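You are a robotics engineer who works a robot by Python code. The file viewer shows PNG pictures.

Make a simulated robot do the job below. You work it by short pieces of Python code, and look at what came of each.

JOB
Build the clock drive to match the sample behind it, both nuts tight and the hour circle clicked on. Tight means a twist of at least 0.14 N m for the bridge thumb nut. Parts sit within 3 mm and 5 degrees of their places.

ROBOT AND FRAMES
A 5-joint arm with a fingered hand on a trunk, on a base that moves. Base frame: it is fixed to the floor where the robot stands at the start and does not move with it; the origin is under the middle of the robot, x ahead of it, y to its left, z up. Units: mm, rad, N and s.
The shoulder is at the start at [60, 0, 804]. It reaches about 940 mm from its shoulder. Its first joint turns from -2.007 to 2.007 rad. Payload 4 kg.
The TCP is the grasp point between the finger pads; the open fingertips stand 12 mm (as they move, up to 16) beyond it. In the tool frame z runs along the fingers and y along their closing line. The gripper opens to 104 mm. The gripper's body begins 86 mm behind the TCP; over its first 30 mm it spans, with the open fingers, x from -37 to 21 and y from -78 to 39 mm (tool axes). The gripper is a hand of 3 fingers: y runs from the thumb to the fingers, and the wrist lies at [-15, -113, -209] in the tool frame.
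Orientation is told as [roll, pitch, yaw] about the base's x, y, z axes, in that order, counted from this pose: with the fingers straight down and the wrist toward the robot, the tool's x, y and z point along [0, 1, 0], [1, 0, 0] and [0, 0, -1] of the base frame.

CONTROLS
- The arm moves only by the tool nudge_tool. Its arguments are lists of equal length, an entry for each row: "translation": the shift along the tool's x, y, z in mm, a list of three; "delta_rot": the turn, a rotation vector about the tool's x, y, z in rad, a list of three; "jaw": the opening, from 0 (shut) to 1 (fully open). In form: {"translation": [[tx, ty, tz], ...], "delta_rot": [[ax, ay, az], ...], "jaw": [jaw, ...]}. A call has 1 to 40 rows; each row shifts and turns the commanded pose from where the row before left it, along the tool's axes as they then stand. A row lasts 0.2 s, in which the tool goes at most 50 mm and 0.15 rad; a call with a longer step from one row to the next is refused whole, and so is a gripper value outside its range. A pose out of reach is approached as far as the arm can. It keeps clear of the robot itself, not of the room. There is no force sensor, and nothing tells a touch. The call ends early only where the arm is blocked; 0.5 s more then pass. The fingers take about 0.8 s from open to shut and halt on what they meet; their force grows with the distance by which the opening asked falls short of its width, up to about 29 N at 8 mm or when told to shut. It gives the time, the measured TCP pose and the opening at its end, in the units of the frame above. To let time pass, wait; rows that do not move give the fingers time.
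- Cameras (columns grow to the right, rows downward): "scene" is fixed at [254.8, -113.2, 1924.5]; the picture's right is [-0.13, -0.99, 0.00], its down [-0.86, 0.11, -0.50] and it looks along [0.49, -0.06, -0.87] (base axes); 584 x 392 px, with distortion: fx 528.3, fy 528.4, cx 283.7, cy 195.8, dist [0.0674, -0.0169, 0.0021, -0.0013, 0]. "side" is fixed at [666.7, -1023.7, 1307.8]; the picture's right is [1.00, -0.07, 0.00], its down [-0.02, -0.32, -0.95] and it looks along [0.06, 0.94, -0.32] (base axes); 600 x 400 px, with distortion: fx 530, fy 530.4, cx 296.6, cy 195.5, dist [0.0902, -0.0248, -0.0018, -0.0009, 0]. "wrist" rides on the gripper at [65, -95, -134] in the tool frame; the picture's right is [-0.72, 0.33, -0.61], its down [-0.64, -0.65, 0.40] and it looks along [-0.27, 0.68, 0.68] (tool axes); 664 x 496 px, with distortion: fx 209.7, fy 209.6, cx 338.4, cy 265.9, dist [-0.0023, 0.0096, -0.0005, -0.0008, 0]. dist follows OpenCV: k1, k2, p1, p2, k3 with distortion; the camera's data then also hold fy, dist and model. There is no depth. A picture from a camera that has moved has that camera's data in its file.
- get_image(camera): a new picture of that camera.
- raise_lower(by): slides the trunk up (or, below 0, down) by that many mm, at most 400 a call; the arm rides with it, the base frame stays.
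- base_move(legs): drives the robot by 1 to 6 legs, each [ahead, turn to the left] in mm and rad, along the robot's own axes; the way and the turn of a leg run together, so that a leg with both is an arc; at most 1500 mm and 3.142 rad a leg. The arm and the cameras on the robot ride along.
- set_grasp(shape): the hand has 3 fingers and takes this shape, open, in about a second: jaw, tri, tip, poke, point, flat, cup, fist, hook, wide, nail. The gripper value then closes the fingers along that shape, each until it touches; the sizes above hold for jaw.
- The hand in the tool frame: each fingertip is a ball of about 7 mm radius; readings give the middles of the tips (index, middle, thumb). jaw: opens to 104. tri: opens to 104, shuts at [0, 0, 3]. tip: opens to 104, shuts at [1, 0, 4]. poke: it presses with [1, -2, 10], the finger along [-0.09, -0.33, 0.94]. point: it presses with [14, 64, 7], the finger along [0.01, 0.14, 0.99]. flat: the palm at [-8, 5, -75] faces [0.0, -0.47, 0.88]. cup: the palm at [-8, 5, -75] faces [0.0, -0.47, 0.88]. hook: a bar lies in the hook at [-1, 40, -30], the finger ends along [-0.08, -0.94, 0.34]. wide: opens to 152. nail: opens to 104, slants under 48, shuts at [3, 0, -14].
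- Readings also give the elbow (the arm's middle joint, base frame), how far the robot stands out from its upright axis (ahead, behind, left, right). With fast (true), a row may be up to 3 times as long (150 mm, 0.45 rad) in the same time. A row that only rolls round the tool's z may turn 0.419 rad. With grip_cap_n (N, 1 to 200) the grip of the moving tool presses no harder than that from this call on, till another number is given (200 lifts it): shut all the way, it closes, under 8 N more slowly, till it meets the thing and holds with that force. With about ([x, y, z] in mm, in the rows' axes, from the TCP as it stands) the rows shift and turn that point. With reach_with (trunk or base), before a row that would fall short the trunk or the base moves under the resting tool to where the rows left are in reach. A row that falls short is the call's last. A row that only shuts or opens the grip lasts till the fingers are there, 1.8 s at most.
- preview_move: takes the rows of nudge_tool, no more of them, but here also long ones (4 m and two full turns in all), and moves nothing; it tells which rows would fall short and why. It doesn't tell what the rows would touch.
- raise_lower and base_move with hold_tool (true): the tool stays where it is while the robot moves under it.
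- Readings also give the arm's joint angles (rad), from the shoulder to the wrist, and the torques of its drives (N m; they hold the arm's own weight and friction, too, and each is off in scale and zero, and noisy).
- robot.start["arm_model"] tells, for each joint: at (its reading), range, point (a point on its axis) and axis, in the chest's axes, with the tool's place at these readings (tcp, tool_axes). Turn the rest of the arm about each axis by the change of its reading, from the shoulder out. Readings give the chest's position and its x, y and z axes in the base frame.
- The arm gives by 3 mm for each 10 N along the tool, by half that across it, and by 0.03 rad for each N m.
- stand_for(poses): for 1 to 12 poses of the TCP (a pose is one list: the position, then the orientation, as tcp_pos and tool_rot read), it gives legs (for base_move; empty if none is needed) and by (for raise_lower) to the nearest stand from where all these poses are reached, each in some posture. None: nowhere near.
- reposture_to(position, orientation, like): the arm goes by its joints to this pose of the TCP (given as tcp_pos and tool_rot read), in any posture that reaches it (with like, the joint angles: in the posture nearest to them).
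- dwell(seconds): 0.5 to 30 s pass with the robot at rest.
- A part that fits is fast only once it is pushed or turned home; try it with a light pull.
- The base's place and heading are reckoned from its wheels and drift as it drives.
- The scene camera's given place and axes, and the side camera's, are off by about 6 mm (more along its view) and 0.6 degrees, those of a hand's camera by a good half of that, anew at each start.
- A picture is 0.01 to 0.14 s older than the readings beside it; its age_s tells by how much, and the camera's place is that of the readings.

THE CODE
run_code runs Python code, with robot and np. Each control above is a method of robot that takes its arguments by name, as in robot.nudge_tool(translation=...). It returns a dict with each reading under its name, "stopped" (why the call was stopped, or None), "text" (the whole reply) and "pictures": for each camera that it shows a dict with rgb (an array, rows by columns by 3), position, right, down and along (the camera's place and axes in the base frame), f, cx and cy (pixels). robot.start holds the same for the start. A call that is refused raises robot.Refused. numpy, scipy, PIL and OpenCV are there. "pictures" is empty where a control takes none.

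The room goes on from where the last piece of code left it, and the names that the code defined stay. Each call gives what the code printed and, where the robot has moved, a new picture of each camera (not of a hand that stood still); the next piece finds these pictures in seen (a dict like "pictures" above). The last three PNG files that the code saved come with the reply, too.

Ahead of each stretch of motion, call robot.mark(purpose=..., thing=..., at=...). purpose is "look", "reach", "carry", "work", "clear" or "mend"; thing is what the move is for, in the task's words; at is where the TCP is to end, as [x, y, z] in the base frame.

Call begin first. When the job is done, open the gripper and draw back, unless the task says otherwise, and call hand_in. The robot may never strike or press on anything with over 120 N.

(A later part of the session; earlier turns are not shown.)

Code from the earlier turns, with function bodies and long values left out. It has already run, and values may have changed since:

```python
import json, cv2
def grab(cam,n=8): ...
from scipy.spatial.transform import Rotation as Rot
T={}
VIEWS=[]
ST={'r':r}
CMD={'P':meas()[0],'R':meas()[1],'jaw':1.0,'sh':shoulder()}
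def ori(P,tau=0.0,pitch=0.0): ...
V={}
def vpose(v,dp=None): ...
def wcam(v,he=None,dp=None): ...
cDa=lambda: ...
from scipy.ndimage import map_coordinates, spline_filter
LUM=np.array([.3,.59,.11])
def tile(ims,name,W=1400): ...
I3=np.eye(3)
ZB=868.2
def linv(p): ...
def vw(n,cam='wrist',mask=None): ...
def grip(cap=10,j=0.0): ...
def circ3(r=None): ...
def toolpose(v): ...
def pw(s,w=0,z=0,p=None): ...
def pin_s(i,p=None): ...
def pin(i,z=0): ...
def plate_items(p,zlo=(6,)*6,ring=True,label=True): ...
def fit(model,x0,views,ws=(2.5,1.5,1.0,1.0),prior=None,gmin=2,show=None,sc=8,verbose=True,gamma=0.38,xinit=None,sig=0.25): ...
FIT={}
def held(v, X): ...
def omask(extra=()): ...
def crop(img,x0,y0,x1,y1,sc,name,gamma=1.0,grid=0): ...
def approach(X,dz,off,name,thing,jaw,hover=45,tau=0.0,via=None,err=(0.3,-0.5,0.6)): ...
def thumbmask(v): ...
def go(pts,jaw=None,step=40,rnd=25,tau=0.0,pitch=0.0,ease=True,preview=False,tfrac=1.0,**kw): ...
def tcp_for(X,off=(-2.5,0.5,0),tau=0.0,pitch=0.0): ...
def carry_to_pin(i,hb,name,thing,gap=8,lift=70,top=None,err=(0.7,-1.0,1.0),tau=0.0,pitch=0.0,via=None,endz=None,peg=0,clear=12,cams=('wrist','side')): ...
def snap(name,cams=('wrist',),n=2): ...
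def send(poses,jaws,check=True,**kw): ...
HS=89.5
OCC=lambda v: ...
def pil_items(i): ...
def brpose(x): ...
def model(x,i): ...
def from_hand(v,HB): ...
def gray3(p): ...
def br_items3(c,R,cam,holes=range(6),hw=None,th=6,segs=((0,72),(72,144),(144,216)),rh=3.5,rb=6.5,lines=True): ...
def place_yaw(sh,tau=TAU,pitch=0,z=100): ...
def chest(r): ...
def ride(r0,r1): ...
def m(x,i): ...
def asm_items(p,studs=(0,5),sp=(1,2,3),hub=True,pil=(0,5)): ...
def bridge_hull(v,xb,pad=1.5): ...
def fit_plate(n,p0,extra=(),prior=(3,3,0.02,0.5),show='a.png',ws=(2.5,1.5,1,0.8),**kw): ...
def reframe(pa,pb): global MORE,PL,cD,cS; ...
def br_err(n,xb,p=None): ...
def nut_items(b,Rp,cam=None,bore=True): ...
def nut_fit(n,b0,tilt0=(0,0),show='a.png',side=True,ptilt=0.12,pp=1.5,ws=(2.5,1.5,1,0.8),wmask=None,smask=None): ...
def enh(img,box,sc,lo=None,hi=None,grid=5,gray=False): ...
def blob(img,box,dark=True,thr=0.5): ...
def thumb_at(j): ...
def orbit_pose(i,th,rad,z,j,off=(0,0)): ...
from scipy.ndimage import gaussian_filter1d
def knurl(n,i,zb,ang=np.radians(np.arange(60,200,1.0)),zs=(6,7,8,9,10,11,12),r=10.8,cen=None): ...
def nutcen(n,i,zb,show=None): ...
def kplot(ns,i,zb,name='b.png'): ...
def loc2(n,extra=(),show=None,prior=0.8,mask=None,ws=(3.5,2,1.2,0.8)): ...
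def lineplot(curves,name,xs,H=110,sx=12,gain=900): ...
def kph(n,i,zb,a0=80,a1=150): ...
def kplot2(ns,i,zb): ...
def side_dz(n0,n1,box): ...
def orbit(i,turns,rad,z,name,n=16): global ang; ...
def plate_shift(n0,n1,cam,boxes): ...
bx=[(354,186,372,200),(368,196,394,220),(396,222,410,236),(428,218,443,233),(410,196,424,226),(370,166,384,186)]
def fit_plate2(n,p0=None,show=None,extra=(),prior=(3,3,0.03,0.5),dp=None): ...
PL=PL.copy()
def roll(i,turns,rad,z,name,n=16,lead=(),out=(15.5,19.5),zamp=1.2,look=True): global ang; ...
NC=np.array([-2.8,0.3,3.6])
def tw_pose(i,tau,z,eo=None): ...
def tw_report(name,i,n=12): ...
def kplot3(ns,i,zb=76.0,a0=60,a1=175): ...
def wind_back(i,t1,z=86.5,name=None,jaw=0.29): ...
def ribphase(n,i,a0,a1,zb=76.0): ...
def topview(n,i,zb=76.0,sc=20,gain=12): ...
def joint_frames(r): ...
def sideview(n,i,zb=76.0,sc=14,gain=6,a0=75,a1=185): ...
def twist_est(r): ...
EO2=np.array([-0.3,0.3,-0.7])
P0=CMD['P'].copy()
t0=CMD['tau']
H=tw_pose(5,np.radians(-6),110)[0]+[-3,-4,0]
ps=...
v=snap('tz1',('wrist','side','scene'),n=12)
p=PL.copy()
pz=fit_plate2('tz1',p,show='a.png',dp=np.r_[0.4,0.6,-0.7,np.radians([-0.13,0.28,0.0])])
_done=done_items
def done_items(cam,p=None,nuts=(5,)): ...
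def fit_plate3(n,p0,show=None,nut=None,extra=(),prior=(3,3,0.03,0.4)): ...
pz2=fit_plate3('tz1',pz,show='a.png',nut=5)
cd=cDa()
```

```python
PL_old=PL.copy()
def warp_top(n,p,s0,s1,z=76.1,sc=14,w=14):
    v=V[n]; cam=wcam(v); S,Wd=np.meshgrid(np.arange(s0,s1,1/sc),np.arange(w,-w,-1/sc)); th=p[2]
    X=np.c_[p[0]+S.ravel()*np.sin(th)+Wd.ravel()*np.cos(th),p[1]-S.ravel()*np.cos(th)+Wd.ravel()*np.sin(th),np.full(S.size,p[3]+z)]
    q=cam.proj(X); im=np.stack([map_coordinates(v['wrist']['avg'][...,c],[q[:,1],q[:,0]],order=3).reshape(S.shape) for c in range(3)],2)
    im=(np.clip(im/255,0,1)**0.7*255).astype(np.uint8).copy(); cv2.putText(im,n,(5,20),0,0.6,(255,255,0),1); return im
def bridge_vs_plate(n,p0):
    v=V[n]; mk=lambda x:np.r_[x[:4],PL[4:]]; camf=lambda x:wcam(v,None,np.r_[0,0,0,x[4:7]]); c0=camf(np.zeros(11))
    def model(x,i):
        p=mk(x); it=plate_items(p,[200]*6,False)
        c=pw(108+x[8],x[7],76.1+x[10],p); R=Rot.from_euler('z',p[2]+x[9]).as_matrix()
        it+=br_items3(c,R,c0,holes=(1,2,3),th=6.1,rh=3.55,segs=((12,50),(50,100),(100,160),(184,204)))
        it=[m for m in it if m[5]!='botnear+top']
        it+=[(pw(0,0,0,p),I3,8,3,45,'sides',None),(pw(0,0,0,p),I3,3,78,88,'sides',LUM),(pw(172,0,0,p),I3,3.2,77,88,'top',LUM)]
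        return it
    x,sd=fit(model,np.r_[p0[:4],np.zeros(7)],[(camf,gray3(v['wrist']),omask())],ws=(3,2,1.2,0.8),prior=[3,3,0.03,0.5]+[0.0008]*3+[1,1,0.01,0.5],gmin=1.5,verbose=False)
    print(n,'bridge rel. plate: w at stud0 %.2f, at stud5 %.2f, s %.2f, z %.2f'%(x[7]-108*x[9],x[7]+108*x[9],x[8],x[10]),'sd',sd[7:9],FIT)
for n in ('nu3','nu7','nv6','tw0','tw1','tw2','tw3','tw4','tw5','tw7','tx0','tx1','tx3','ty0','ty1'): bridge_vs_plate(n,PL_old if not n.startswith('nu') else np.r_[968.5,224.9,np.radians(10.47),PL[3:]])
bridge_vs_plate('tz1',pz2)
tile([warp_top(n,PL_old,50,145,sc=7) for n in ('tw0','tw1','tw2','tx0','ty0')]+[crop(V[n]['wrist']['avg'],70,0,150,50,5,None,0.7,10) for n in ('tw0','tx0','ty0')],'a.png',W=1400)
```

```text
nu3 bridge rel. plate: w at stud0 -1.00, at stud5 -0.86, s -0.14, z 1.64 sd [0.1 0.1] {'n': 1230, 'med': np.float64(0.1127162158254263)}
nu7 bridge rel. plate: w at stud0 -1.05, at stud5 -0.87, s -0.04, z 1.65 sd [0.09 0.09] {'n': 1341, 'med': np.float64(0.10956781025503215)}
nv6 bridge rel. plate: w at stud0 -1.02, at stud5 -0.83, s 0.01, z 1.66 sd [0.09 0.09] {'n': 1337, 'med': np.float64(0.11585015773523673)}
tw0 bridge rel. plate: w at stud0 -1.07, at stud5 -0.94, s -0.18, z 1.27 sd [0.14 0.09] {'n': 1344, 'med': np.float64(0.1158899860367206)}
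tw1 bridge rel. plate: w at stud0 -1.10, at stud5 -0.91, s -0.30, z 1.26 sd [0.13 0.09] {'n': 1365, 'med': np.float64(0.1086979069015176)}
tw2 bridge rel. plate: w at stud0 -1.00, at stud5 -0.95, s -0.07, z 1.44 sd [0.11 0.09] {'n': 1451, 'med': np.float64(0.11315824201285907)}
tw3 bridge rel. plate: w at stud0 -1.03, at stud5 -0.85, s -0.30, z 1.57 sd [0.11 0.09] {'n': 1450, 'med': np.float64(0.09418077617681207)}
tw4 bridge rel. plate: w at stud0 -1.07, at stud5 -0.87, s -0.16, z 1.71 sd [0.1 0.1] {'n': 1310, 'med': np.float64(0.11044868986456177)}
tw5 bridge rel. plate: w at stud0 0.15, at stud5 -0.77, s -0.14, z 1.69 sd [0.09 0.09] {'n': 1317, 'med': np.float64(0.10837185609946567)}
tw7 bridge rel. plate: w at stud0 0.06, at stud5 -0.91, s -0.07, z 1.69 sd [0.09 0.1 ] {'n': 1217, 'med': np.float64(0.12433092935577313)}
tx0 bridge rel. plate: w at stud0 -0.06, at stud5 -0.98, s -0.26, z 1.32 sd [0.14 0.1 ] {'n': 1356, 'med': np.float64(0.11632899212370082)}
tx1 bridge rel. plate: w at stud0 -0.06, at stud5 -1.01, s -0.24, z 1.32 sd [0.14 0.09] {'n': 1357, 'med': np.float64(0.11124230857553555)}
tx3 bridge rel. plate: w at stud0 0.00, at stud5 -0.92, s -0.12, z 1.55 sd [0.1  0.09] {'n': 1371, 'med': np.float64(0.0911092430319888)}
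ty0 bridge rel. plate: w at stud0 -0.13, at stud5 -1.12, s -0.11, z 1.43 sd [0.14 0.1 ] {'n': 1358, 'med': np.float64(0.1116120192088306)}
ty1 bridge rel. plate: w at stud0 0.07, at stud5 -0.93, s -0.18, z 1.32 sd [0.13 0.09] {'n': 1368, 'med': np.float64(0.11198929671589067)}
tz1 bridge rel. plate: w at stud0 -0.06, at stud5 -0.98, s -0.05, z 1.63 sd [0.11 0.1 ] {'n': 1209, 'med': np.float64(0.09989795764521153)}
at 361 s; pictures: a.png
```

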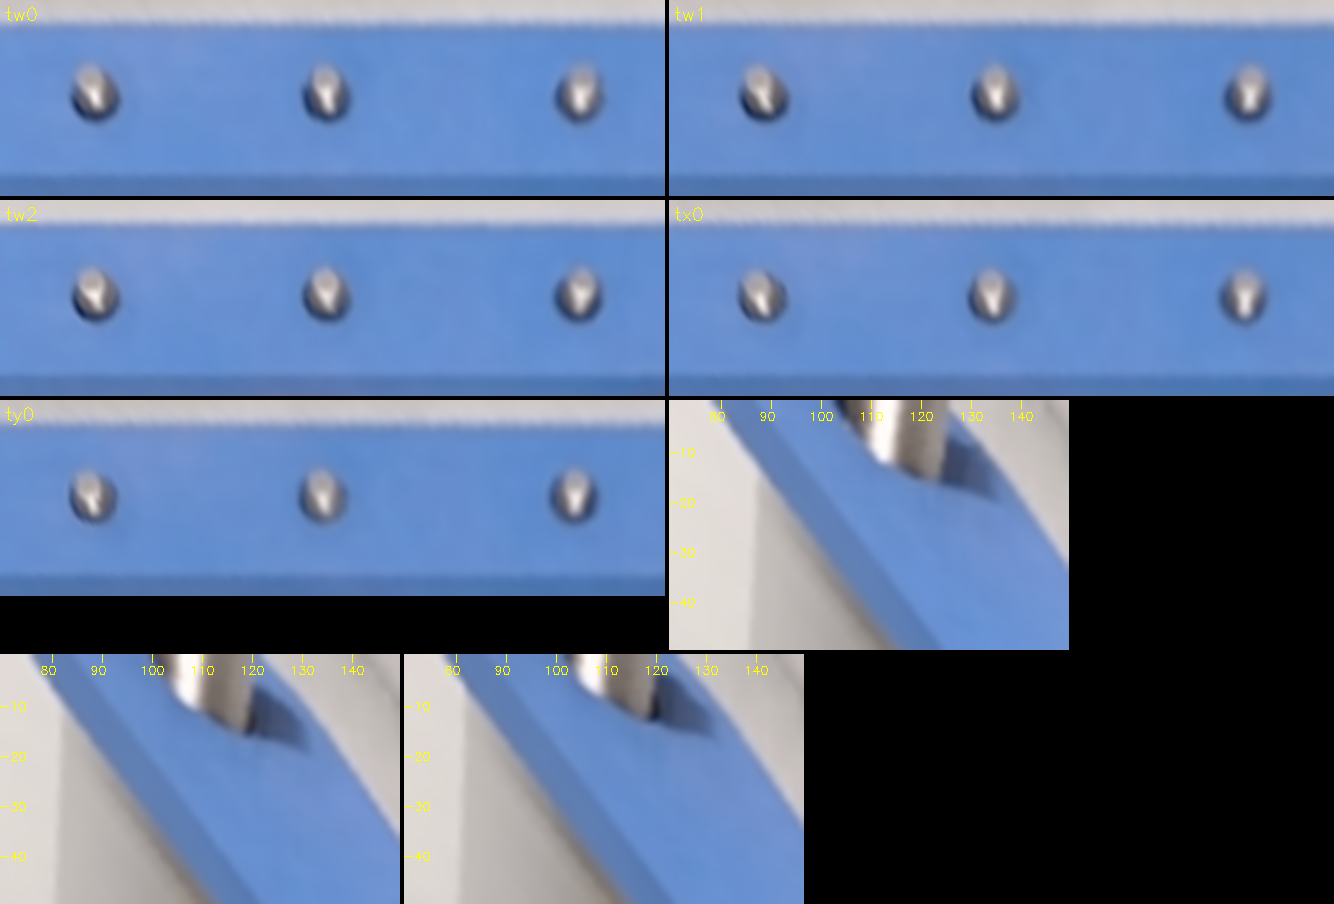

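```python
PL_a=np.r_[968.51,224.88,np.radians(10.47),PL_old[3:]]
def pattern(n,p,zb,a0=70,a1=175):
    global PL
    keep=PL; PL=p
    if n=='nv3': V[n]['dp']=V['nv23']['dp']; loc2(n)
    c=nutcen(n,5,zb); a,K=knurl(n,5,zb,ang=np.radians(np.arange(a0-15,a1+15,1.0)),zs=(7,8,9,10,11),cen=c); PL=keep
    k=np.log(np.maximum(K,0.1)).mean(0); k=k-gaussian_filter1d(k,5); return a[15:-15],k[15:-15]
cur=[]
for n,p,zb in (('nu7',PL_a,80.2),('nv0',PL_a,79.7),('nv1',PL_a,78.9),('nv3',PL_old,78.2),('nv5',PL_old,76.2),('nv6',PL_old,76)):
    a,k=pattern(n,p,zb); cur.append((n,k))
lineplot(cur,'b.png',a,gain=500,sx=10)
tile([enh(V[n]['wrist']['avg'],(310,294,345,326),13,hi=130) for n in ('nu7','nv0','nv1','nv3','nv5','nv6')],'a.png',W=1400)
```

```text
loc nv3 [ 0.1   0.15 -1.52] [-0.07  0.48 -0.07] sd [0.06 0.04 0.12] {'n': 1331, 'med': np.float64(0.14458477015298776)} err [ 0.35  0.68 -1.31]
at 361 s; pictures: b.png, a.png
```

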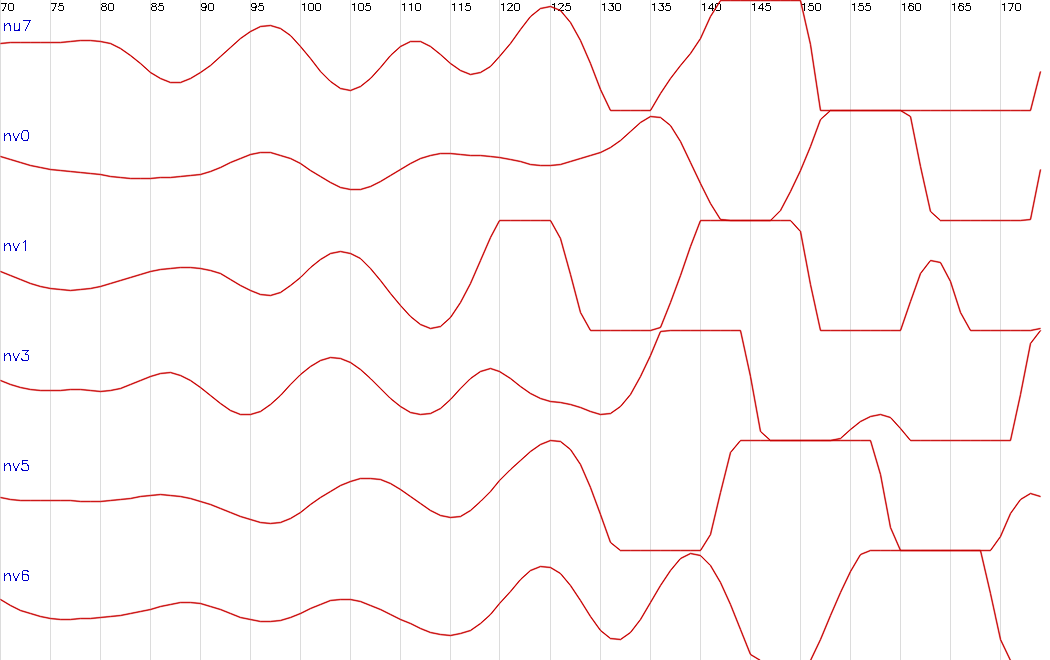

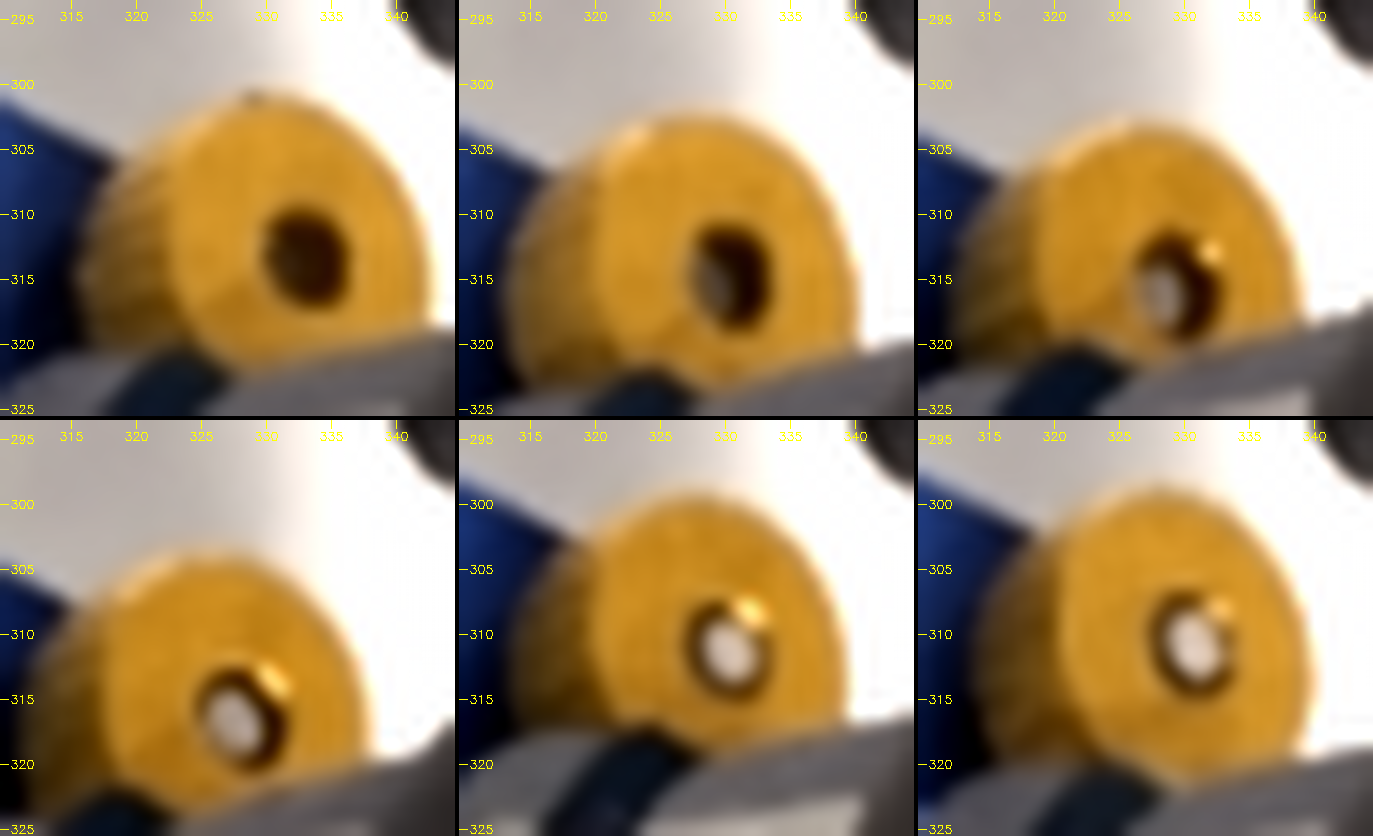

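```python
PL=PL_old
ims=[sideview(n,5,a0=55,a1=165,gain=7) for n in ('tw1','tw2','tw3','tw4','tw5','tw6','tw7','tx1','tx2','tx3','tx4','tx5','ty1','ty2')]
for a in ims:
    for x in range(60,165,15): cv2.line(a,((x-55)*4,170),((x-55)*4,182),(255,0,0),1); cv2.putText(a,str(x),((x-55)*4-8,166),0,0.35,(255,0,0),1)
tile(ims,'a.png',W=1400)
def sprof(n,rows=(186,189)):
    g=(linv(V[n]['side'])@LUM)[rows[0]:rows[1],414:426].mean(0); k=np.log(g); return (k-gaussian_filter1d(k,1.2))[2:-2]
for n in ('nv5','nv6','tw0','tw1','tw2','tw3','tw4','tw5','tw6','tw7','tx0','tx1','tx2','tx3','tx4','tx5','ty0','ty1'): print(n,(sprof(n)*100).round(0))
PL=np.r_[970.7,220.0,np.radians(8.5),PL_old[3:]]; print(pin(5),pin(4))
```

```text
nv5 [ 17.   3.   5.   2.   4.   1.   0. -14.]
nv6 [  6.  -4.   3.   4.   5.   2.   0. -14.]
tw0 [ -4.  -1.   4.   4.   2.   3.   1. -10.]
tw1 [-20.  -2.  16.  16.   4.   4.   7.   2.]
tw2 [-5. 15. 13.  8.  1.  3. 10. 10.]
tw3 [ 5. 22.  9. 10.  3.  7. 15. 23.]
tw4 [ 23.  15.  11.   2.   7.  13.  19. -13.]
tw5 [ 24.  18.   2.  10.   7.  18.  16. -30.]
tw6 [ 23.  11.   6.   8.  14.  14.  -9. -28.]
tw7 [ 26.  12.   8.   3.  18.   2. -20. -14.]
tx0 [  2.  -3.   6.   5.   3.   4.   2. -11.]
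tx1 [-9.  5. 20. 10.  5.  4.  4. -4.]
tx2 [-10.   8.  18.  10.   4.   5.  11.   3.]
tx3 [ 6. 17. 14.  9.  2.  8. 21.  7.]
tx4 [ 22.  14.  12.   4.   7.  20.   7. -16.]
tx5 [ 26.  11.   9.   3.  17.  10. -11. -20.]
ty0 [  1.  -2.   5.   3.   2.   4.   1. -12.]
ty1 [-21.   1.  20.  10.   6.   6.   9.  11.]
[1002.63    6.37  871.92] [996.12  49.89 871.92]
at 361 s; pictures: a.png
```

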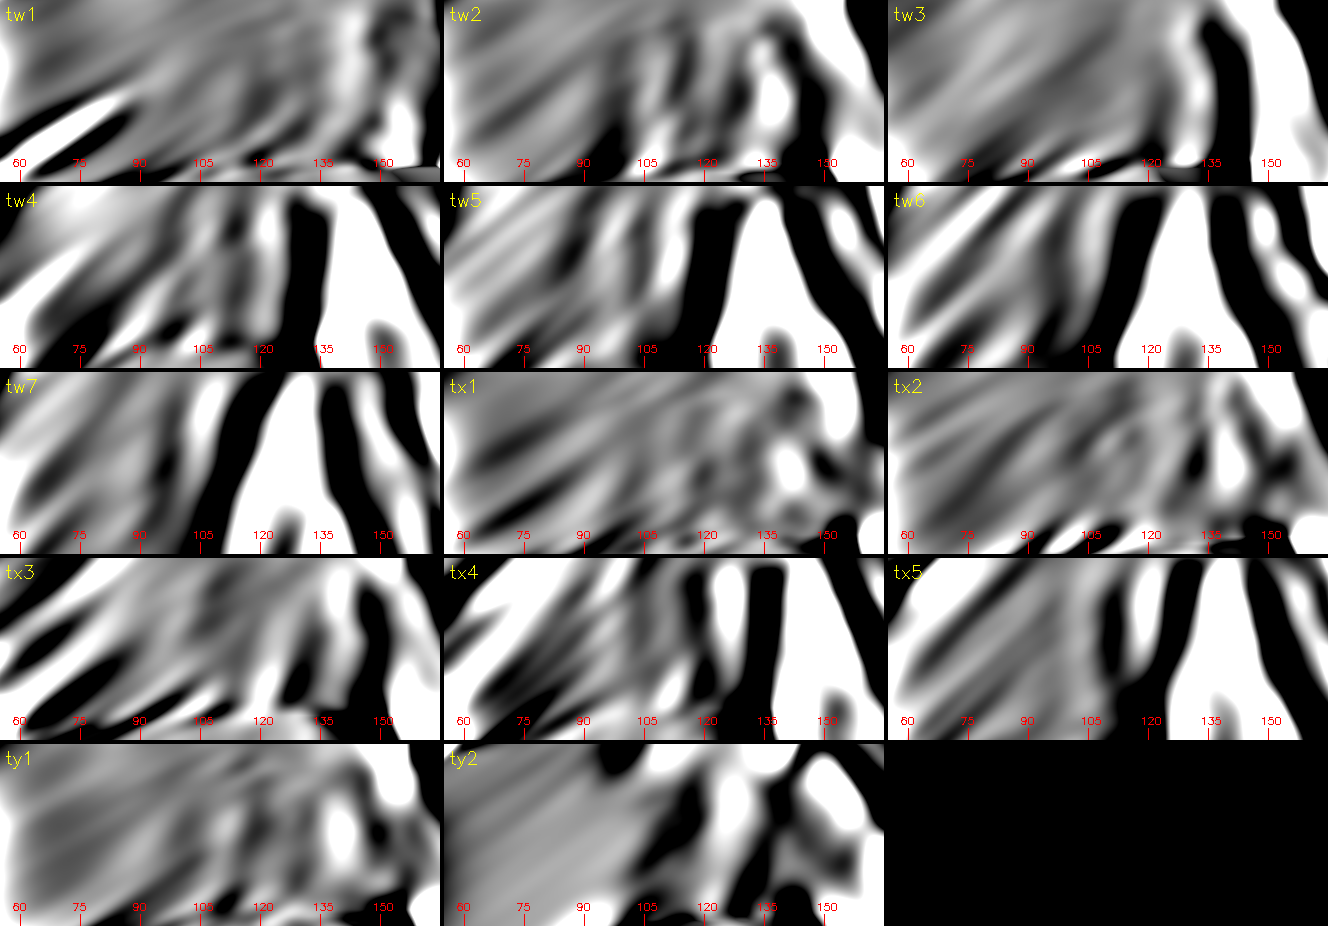

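```python
PIT=np.radians(-2.5)
def tw_pose(i,tau,z,eo=None,pitch=None):
    pitch=PIT if pitch is None else pitch
    P=tcp_for(pin(i,z)-(EO2 if eo is None else eo),NC,tau,pitch); return P,ori(P,tau,pitch)
def loc2(n,extra=(),show=None,prior=0.8,mask=None,ws=(3.5,2,1.2,0.8)):
    v=V[n]; cam=wcam(v,None,np.zeros(6)); x0=np.r_[0.2,0.3,-0.9,np.radians([-0.1,0.17,0.03])]
    x,sd=fit(lambda x,i:done_items(cam),x0,[((lambda x:wcam(v,None,x)),gray3(v['wrist']),mask or omask(extra))],ws=ws,prior=[prior]*3+[0.001]*3,verbose=False,gmin=1.5,show=show,sc=4)
    v['dp']=x; print('loc',n,x[:3],np.degrees(x[3:]),'n',FIT['n'],'med %.2f'%FIT['med'],'err',vpose(v)[0]-v['cmd'][0])
EO2=np.array([0.2,0.2,0.3])
robot.mark(purpose='reach',thing='thumb nut',at=tw_pose(5,np.radians(-12),85)[0].round().tolist())
P0=CMD['P'].copy(); poses=[]
for u,t,z,pt in ((0.6,-9,107,-1),(1,-11,100,-2),(1,-12,92,-2.5),(1,-12,87,-2.5),(1,-12,85,-2.5)):
    P,R=tw_pose(5,np.radians(t),z,pitch=np.radians(pt)); P=np.r_[P0[:2]+(P-P0)[:2]*u,P[2]]; poses.append((P,ori(P,np.radians(t),np.radians(pt))))
send(poses,[0.32,0.32,0.31,0.29,0.27]); CMD['tau']=np.radians(-12); CMD['pitch']=PIT
v=tw_report('ua0',5,n=30); print(ribphase('ua0',5,100,160),nutcen('ua0',5,76)-pin(5),twist_est(v['r']))
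kplot3(['ua0'],5)
tile([enh(v['wrist']['avg'],(300,275,365,340),10,hi=170),enh(v['side']['avg'],(398,163,445,200),16)],'a.png',W=1500)
```

```text
t 362.4 tcp [999.6   9.  960. ] err [-1.61 -0.47  0.46] rot err(deg) [-0.    0.24  0.37] w 29.1 stop None
loc ua0 [ 0.27  0.25 -0.74] [-0.05  0.13  0.15] n 1313 med 0.11 err [-1.04  0.15 -0.99]
 t 362.4 yaw 12.9 tips tool [[6.2, 21.1, 2.9], [-11.2, 21.9, 2.9], [0.1, -19.9, 2.2]] 
  r [21.6 21.7 21.7] ang [  38.   -8. -176.] z [83.4 87.  83.6] centre [-1.26 -0.05 83.7 ] 
  torques [-0.03, -22.15, 0.37, -7.09, -0.04, -0.75, 0.05]
(2.7, 2.6) [ 0.07 -0.3  76.02] -0.008
at 362 s; pictures: scene, wrist, side, b.png, a.png
```

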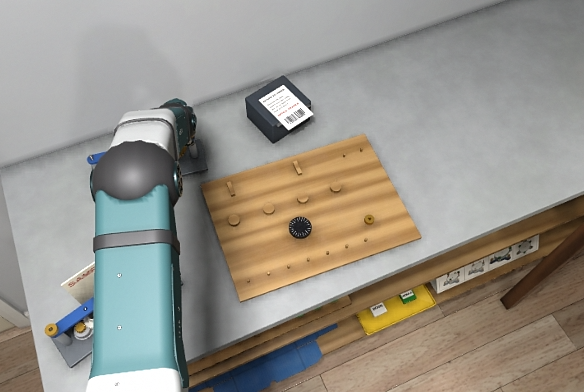

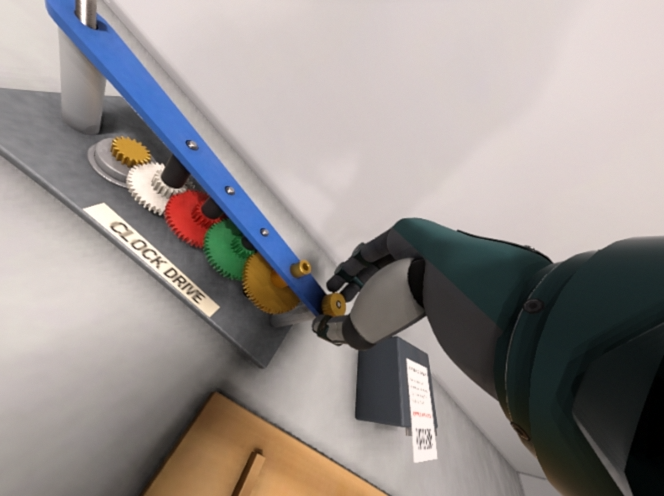

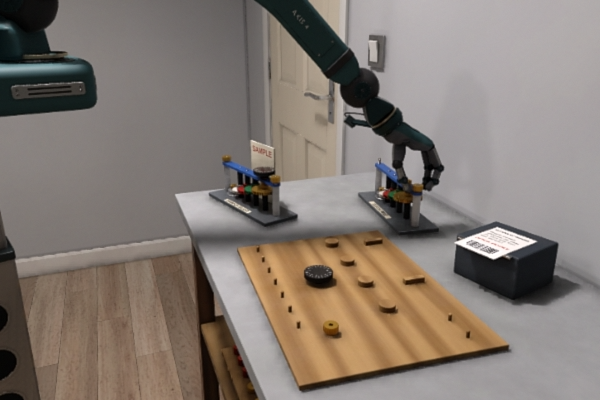

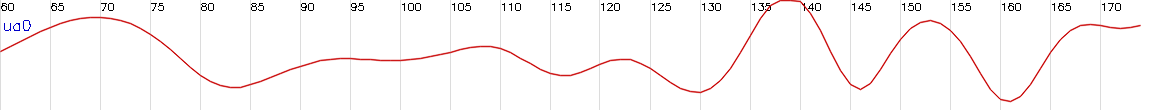

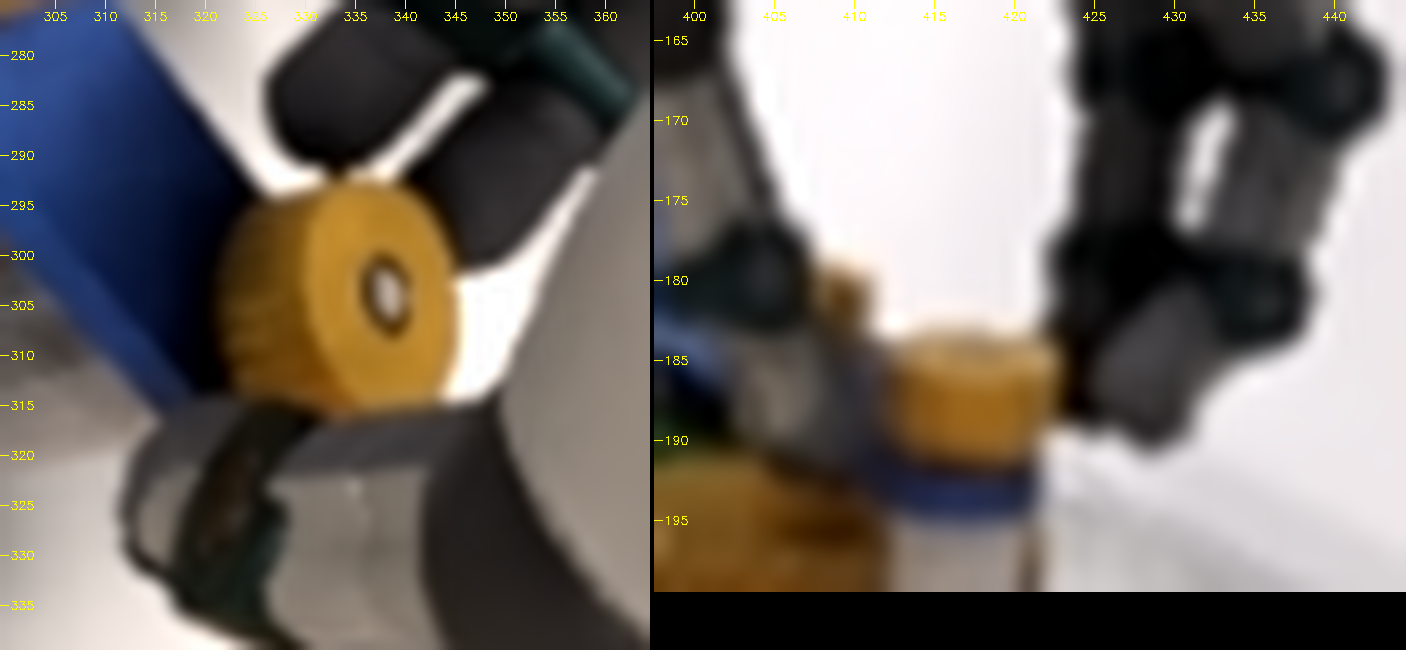

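```python
EO2=np.array([-0.8,0.3,-0.8])
def splay(r):
    a,b,c=np.array(r['fingertips']); return a[0]>8.4 or a[1]<8.8 or b[1]<9.5 or not(-5<c[0]<3.5) or c[1]>-13.4 or c[2]<0.3
def twist(i,taus,z,name,cap):
    p=tw_pose(i,CMD['tau'],z)
    send([p,p,p],[0.2,0.0,0.0],check=False,quiet=True,grip_cap_n=cap)
    v=tw_report(name+'c',i,n=4); print('  M',twist_est(v['r']))
    for k,t in enumerate(taus):
        r=send([tw_pose(i,np.radians(t),z+0.3)],[0.0],check=False,quiet=True); CMD['tau']=np.radians(t)
        if splay(r):
            print('SPLAY',r['fingertips'],twist_est(r)); send([(CMD['P'],CMD['R'])]*2,[0.25,0.29],check=False,quiet=True); return False
        v=tw_report(f'{name}{k+1}',i,n=6); print('  M',twist_est(v['r']))
    return True
robot.mark(purpose='work',thing='thumb nut',at=tw_pose(5,np.radians(12),85.3)[0].round().tolist())
ok=twist(5,[-7,-3,1,5,9,13],85.1,'ua',24)
print(ok,plate_shift('ua0',VIEWS[-1]['name'],'side',bx))
```

```text
loc uac [ 0.31  0.63 -0.6 ] [-0.06  0.21  0.05] n 1370 med 0.10 err [-1.79 -0.1  -1.57]
 t 363.7 yaw 12.8 tips tool [[5.7, 12.3, 3.2], [-11.9, 14.3, 3.3], [1.6, -13.8, 1.8]] 
  r [13.7 15.7 15.9] ang [ 50. -22. 176.] z [83.5 87.  84.6] centre [-1.02 -0.4  84.31] 
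  torques [-0.25, -24.15, 0.33, -7.94, -0.06, -1.44, 0.06]
  M -0.01
loc ua1 [ 0.66  0.81 -0.84] [-0.18  0.08  0.18] n 1405 med 0.10 err [-1.74  0.4  -2.09]
 t 364.3 yaw 7.1 tips tool [[5.8, 10.8, 3.7], [-11.9, 14.3, 3.3], [0.1, -14.0, 2.9]] 
  r [13.  15.7 15.5] ang [ 49. -27. 175.] z [83.4 86.2 83.8] centre [-0.93  0.09 84.12] 
  torques [0.56, -23.82, 0.31, -8.71, -0.04, -1.59, -0.04]
  M -0.083
loc ua2 [ 0.46  0.26 -0.82] [-0.22  0.15  0.25] n 1396 med 0.09 err [-1.68  1.05 -2.36]
 t 364.8 yaw 1.8 tips tool [[6.0, 9.6, 2.4], [-11.9, 14.3, 3.3], [-2.4, -14.3, 1.5]] 
  r [12.8 15.5 15.6] ang [ 51. -31. 177.] z [84.9 85.2 85.3] centre [-0.88  0.73 83.85] 
  torques [2.45, -24.04, 0.12, -8.97, -0.06, -1.78, -0.01]
  M 0.076
loc ua3 [ 0.36  0.31 -0.94] [-0.1   0.13  0.07] n 1368 med 0.10 err [-1.48  1.96 -2.18]
 t 365.4 yaw -3.6 tips tool [[6.2, 9.4, 2.4], [-10.9, 15.0, 3.0], [-2.4, -14.3, 1.5]] 
  r [13.4 15.3 15.6] ang [ 48. -29. 169.] z [85.7 85.1 85.5] centre [-0.69  1.65 84.03] 
  torques [3.6, -24.53, 0.3, -9.5, -0.05, -1.82, 0.07]
  M 0.25
loc ua4 [ 0.5   0.94 -0.4 ] [-0.16  0.16  0.14] n 1293 med 0.11 err [-1.49  2.06 -2.16]
 t 366.0 yaw -8.8 tips tool [[6.2, 9.4, 2.4], [-10.9, 15.0, 3.0], [0.0, -14.2, 2.4]] 
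  r [13.2 15.2 16.1] ang [ 44. -34. 156.] z [86.4 84.7 84.8] centre [-0.67  1.74 84.05] 
  torques [4.48, -25.08, 0.21, -9.34, -0.04, -1.68, -0.02]
  M 0.195
loc ua5 [ 0.38  0.83 -0.5 ] [-0.13  0.13  0.06] n 1231 med 0.12 err [-1.4   2.37 -2.27]
 t 366.6 yaw -14.0 tips tool [[5.4, 9.8, 2.7], [-10.9, 15.0, 3.0], [-0.3, -14.1, 1.4]] 
  r [12.9 15.  16.1] ang [ 36. -39. 152.] z [86.5 84.  85.8] centre [-0.59  2.05 83.94] 
  torques [4.75, -25.63, 0.18, -9.81, -0.05, -2.07, 0.13]
  M 0.399
SPLAY [[4.6, 6.6, 2.0], [-10.9, 10.5, 2.2], [7.9, -4.3, -1.2]] 0.164
False [[0.0, 0.0], [0.04, 0.04], [0.46, 0.04], [3.59, 2.76], [-0.01, -0.01], [-0.04, -0.03]]
at 369 s; pictures: scene, wrist, side
```

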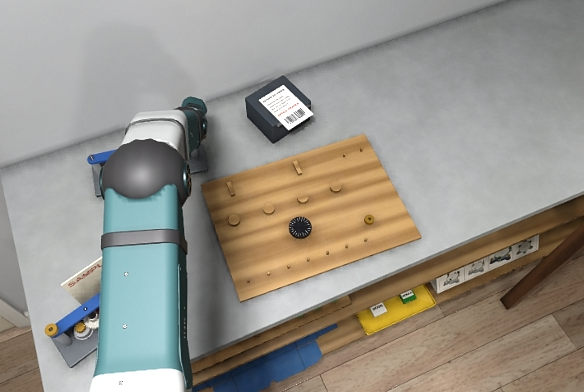

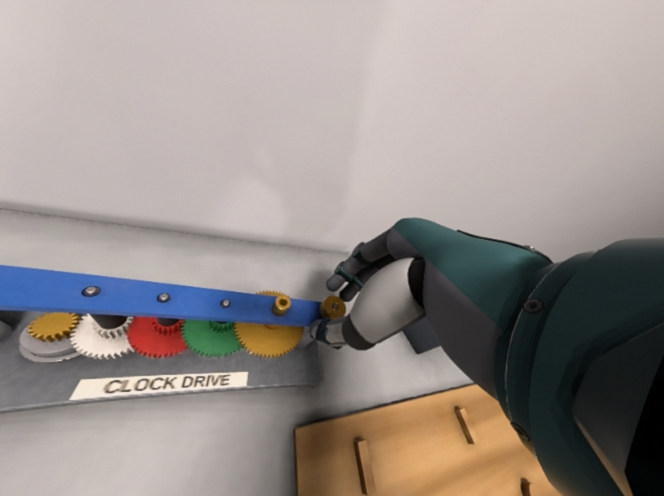

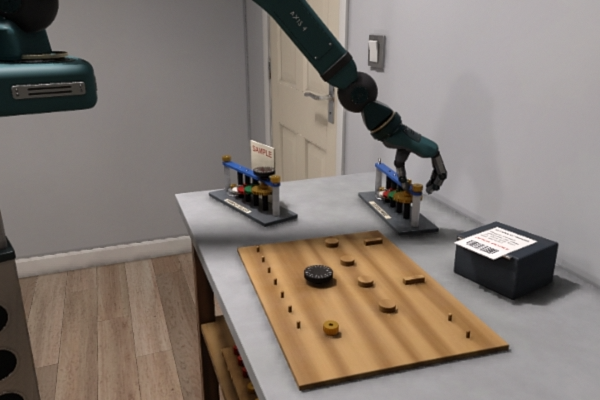

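```python
v=snap('ub0',('wrist','side','scene'),n=12); print(v['r']['fingertips'],v['r']['joint torques'])
print(plate_shift('ua0','ub0','side',bx+[(372,158,386,168)]))
pb=fit_plate3('ub0',PL,nut=5); fit_plate3('ua0',PL,nut=5); print(pin(0),pin(5))
bridge_vs_plate('ub0',pb)
tile([enh(v['wrist']['avg'],(295,270,375,355),8,hi=170),crop(v['side']['avg'],350,140,450,240,7,None,0.7,10)],'a.png',W=1500)
Xn2=T['nut2'].copy(); Xn2[2]=ZB; print(Xn2,T['hour'])
```

```text
[[6.5, 21.2, 3.2], [-11.4, 22.2, 3.8], [0.0, -24.1, 3.1]] [-0.01, -22.37, 0.32, -6.88, -0.05, -0.79, 0.04]
[[0.12, 0.02], [-0.05, 0.06], [0.38, -0.01], [4.89, 3.94], [-0.14, -0.0], [0.05, 0.12], [0.04, 0.11]]
ub0 yaw 8.37 z 872.12 pin0 [970.15 218.66] pin4 [995.19  48.49] pin5 [1001.6     4.96] cam turn [-0.13  0.13 -0.01] {'n': 1313, 'med': np.float64(0.14764256172864004)}
ua0 yaw 8.31 z 872.74 pin0 [971.05 219.91] pin4 [995.91  49.71] pin5 [1002.27    6.17] cam turn [0.01 0.08 0.  ] {'n': 1378, 'med': np.float64(0.12027709899496061)}
[970.7  220.   871.92] [1002.63    6.37  871.92]
ub0 bridge rel. plate: w at stud0 0.03, at stud5 -0.83, s -0.03, z 1.35 sd [0.1  0.09] {'n': 1258, 'med': np.float64(0.1298476180149102)}
[ 774.4  -369.01  868.2 ] [ 773.86 -214.11  884.64]
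at 369 s; pictures: a.png
```

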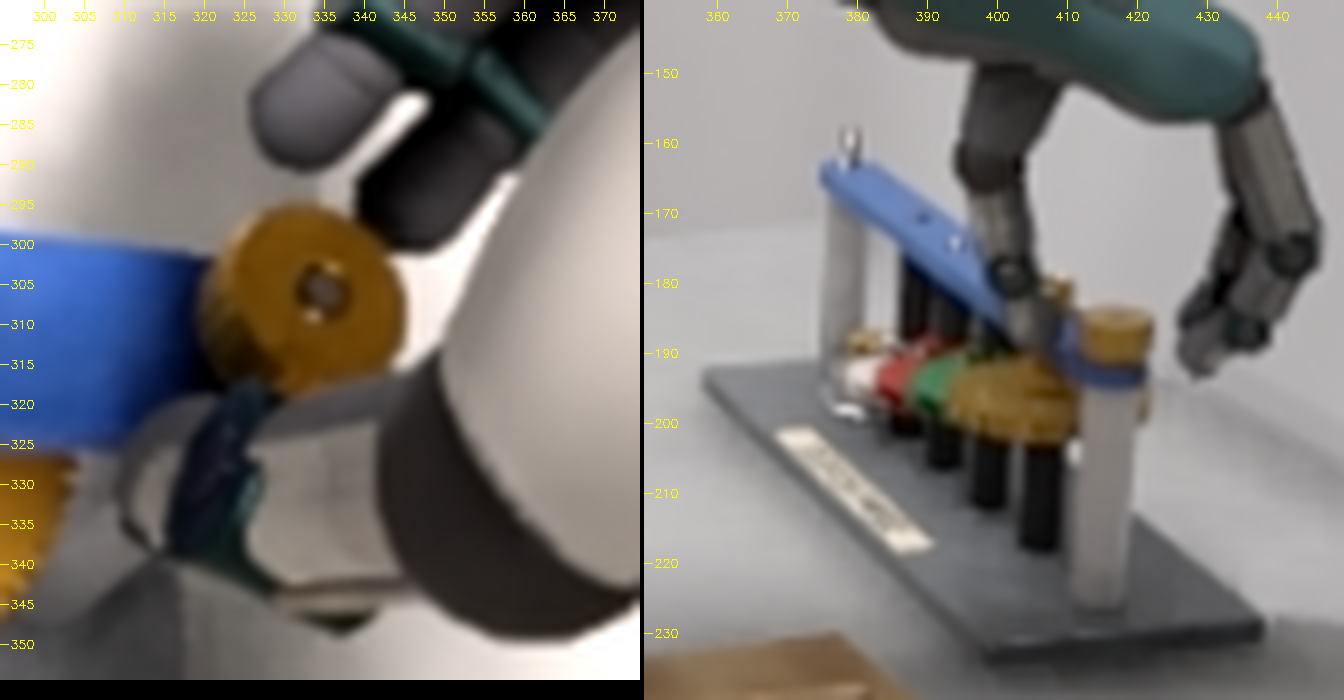

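```python
PL=np.r_[970.7,219.3,np.radians(8.4),PL[3:]]
P=CMD['P'].copy(); OFFN=np.array([-2.9,0.3,3.6])
v=approach(Xn2,11.4,OFFN,'va0','thumb nut',0.36,hover=42,tau=0.0,via=[P+[0,0,24],P+[-12,-20,48],[Xn2[0]+55,Xn2[1]+95,975]])
v['wrist']=grab('wrist',10)
def nut_on_board(n,X,show='a.png'):
    v=V[n]
    x,sd=fit(lambda x,k:[(x,I3,10.8,4,14,'botnear+sides+topfar',np.array([-0.25,-0.1,0.9])),(x,I3,3.1,4,14,'top',LUM)],X,[vw(n,mask=thumbmask(v))],ws=(2.5,1.5,1.0),prior=[2,2,0.3],gmin=0.6,show=show,sc=14,verbose=False)
    print('nut seen',x,x-X,sd,FIT,'in tool',held(v,x+[0,0,14])); return x
x=nut_on_board('va0',Xn2)
```

```text
t 372.0 tcp [ 775.1 -364.7  922.4] err [-0.61  1.38 -2.2 ] rot err(deg) [0.11 0.17 0.01] w 34.6 stop None
err [-1.2   0.71 -2.84]
nut seen [ 773.69 -368.89  868.18] [-0.71  0.12 -0.02] [0.13 0.26 0.3 ] {'n': 44, 'med': np.float64(0.1204684460758671)} in tool [-3.29  1.68 39.58]
at 372 s; pictures: scene, wrist, side, a.png
```

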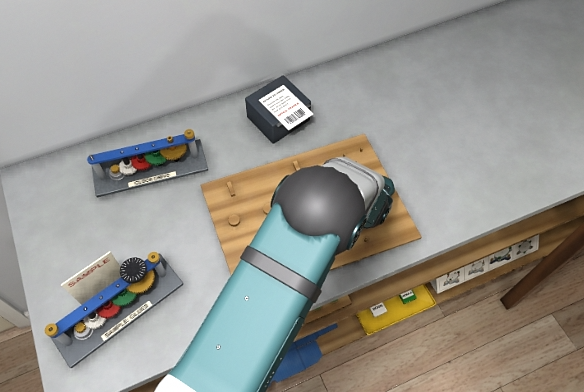

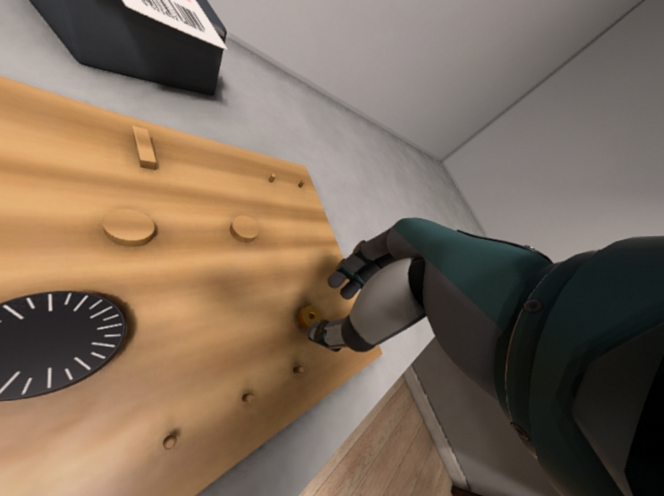

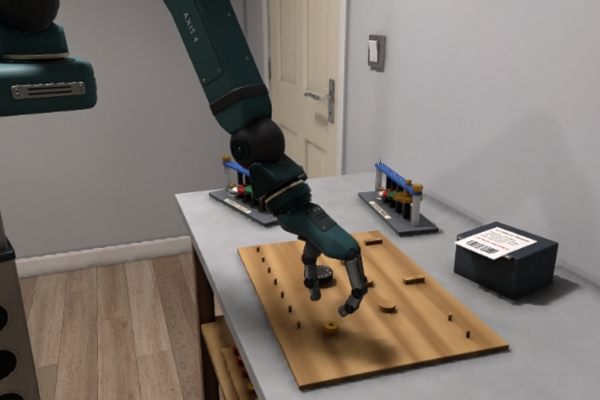

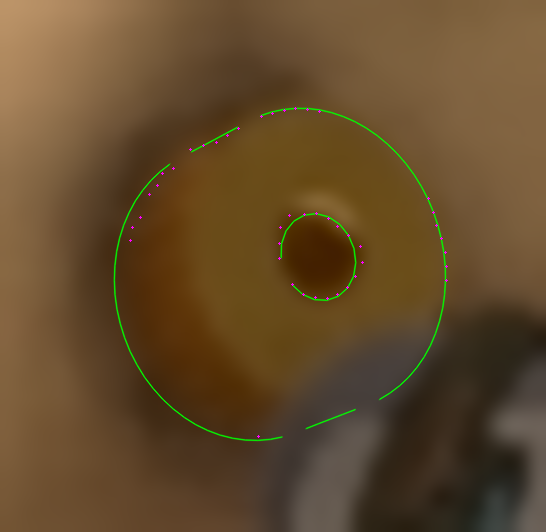

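```python
Xn2=np.r_[x[:2]*0.7+Xn2[:2]*0.3,ZB]
G=tcp_for(Xn2+[0,0,11.3],OFFN)-np.array([-0.2,0.5,0.0])
go([G+[0,0,14],G],step=14,jaw=0.30,rnd=6)
v=snap('va1',('wrist','side'),n=8); x=nut_on_board('va1',Xn2); P,R=vpose(v); print('TCP z',P[2],v['r']['fingertips'])
e=held(v,x+[0,0,14])
if abs(e[0]+2.9)<1.8 and abs(e[1]-0.3)<1.8 and 882.0<P[2]<884.2:
    grip(7); v=snap('va2',('wrist','side'),n=8); print(circ3(),vpose(v)[0][2])
    tile([enh(V[n]['wrist']['avg'],(312,285,352,320),17) for n in ('nu2','va2')],'b.png')
```

```text
t 373.6 tcp [ 775.3 -367.2  882.1] err [-0.42 -0.2  -1.  ] rot err(deg) [ 0.    0.06 -0.05] w 29.2 stop None
nut seen [ 774.17 -369.45  868.17] [ 0.26 -0.53 -0.03] [0.12 0.28 0.29] {'n': 74, 'med': np.float64(0.25403207046577303)} in tool [-2.61  0.11 -0.19]
TCP z 881.9851811967351 [[6.0, 22.7, 3.9], [-11.7, 22.0, 4.2], [0.0, -22.5, 2.9]]
at 374 s; pictures: scene, wrist, side, a.png
```

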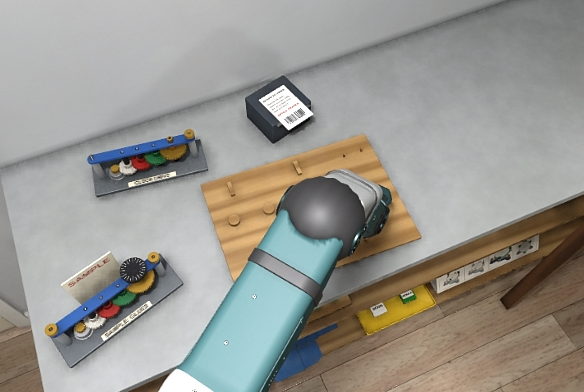

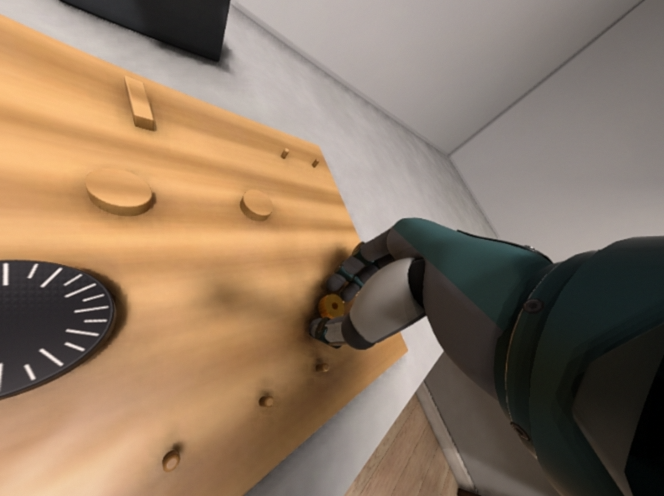

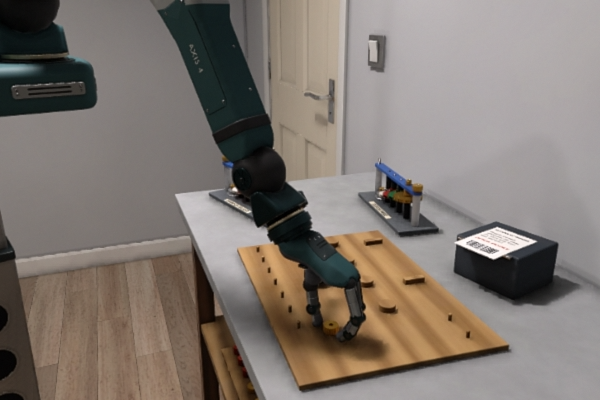

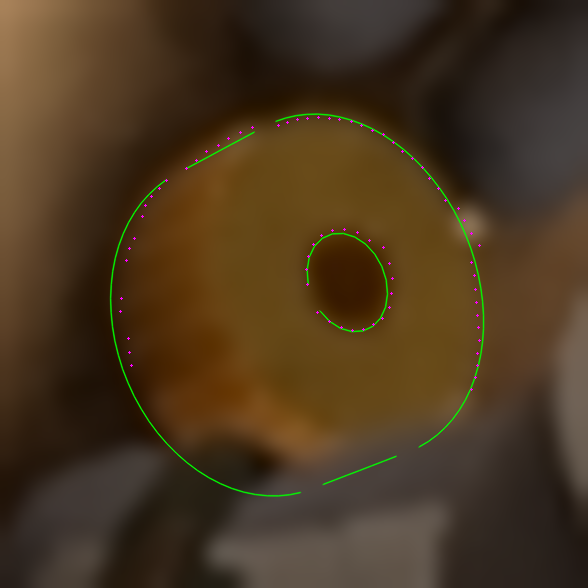

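```python
q=CMD['P']+[0,0,0.8]
send([(q,ori(q))],[0.26],check=False,quiet=True)
grip(7); v=snap('va2',('wrist','side'),n=8); print(circ3(),vpose(v)[0][2])
c3=circ3()
assert 15.5<c3[1]<17.8
hb=np.array([-3.2,0.4,13.6])
v=carry_to_pin(0,hb,'va3','thumb nut',gap=7,lift=85,top=HS,peg=11,endz=PL[3]+80+13.6,cams=('wrist','side','scene'),err=(0.6,-0.8,1.0))
v['wrist']=grab('wrist',16); v['side']=grab('side',24)
p=cDa().proj(pin(0,HS)).astype(int)
tile([enh(V[n]['wrist']['avg'],(312,285,352,320),17) for n in ('va2','va3')]+[enh(v['side']['avg'],(p[0]-13,p[1]-16,p[0]+13,p[1]+11),24)],'a.png')
```

```text
t 375.5 tcp [ 775.7 -368.3  882.1] err [-0.02 -1.3  -1.8 ] rot err(deg) [0.06 0.06 0.07] w 15.1 stop None
[[6.9, 14.4, 4.6], [-11.0, 15.5, 3.6], [-0.4, -15.3, 2.6]]
(array([-2.9 ,  1.06]), np.float64(16.552859581019934)) 882.3235711760962
t 381.2 tcp [969.6 221.7 982. ] err [ 0.7  -1.39  0.98] rot err(deg) [-0.17  0.11  0.19] w 13.4 stop None
[[7.1, 13.7, 3.7], [-11.3, 14.2, 3.8], [-0.4, -15.3, 2.6]] (array([-2.46,  0.7 ]), np.float64(16.134626404288255))
at 381 s; pictures: scene, wrist, side, a.png
```

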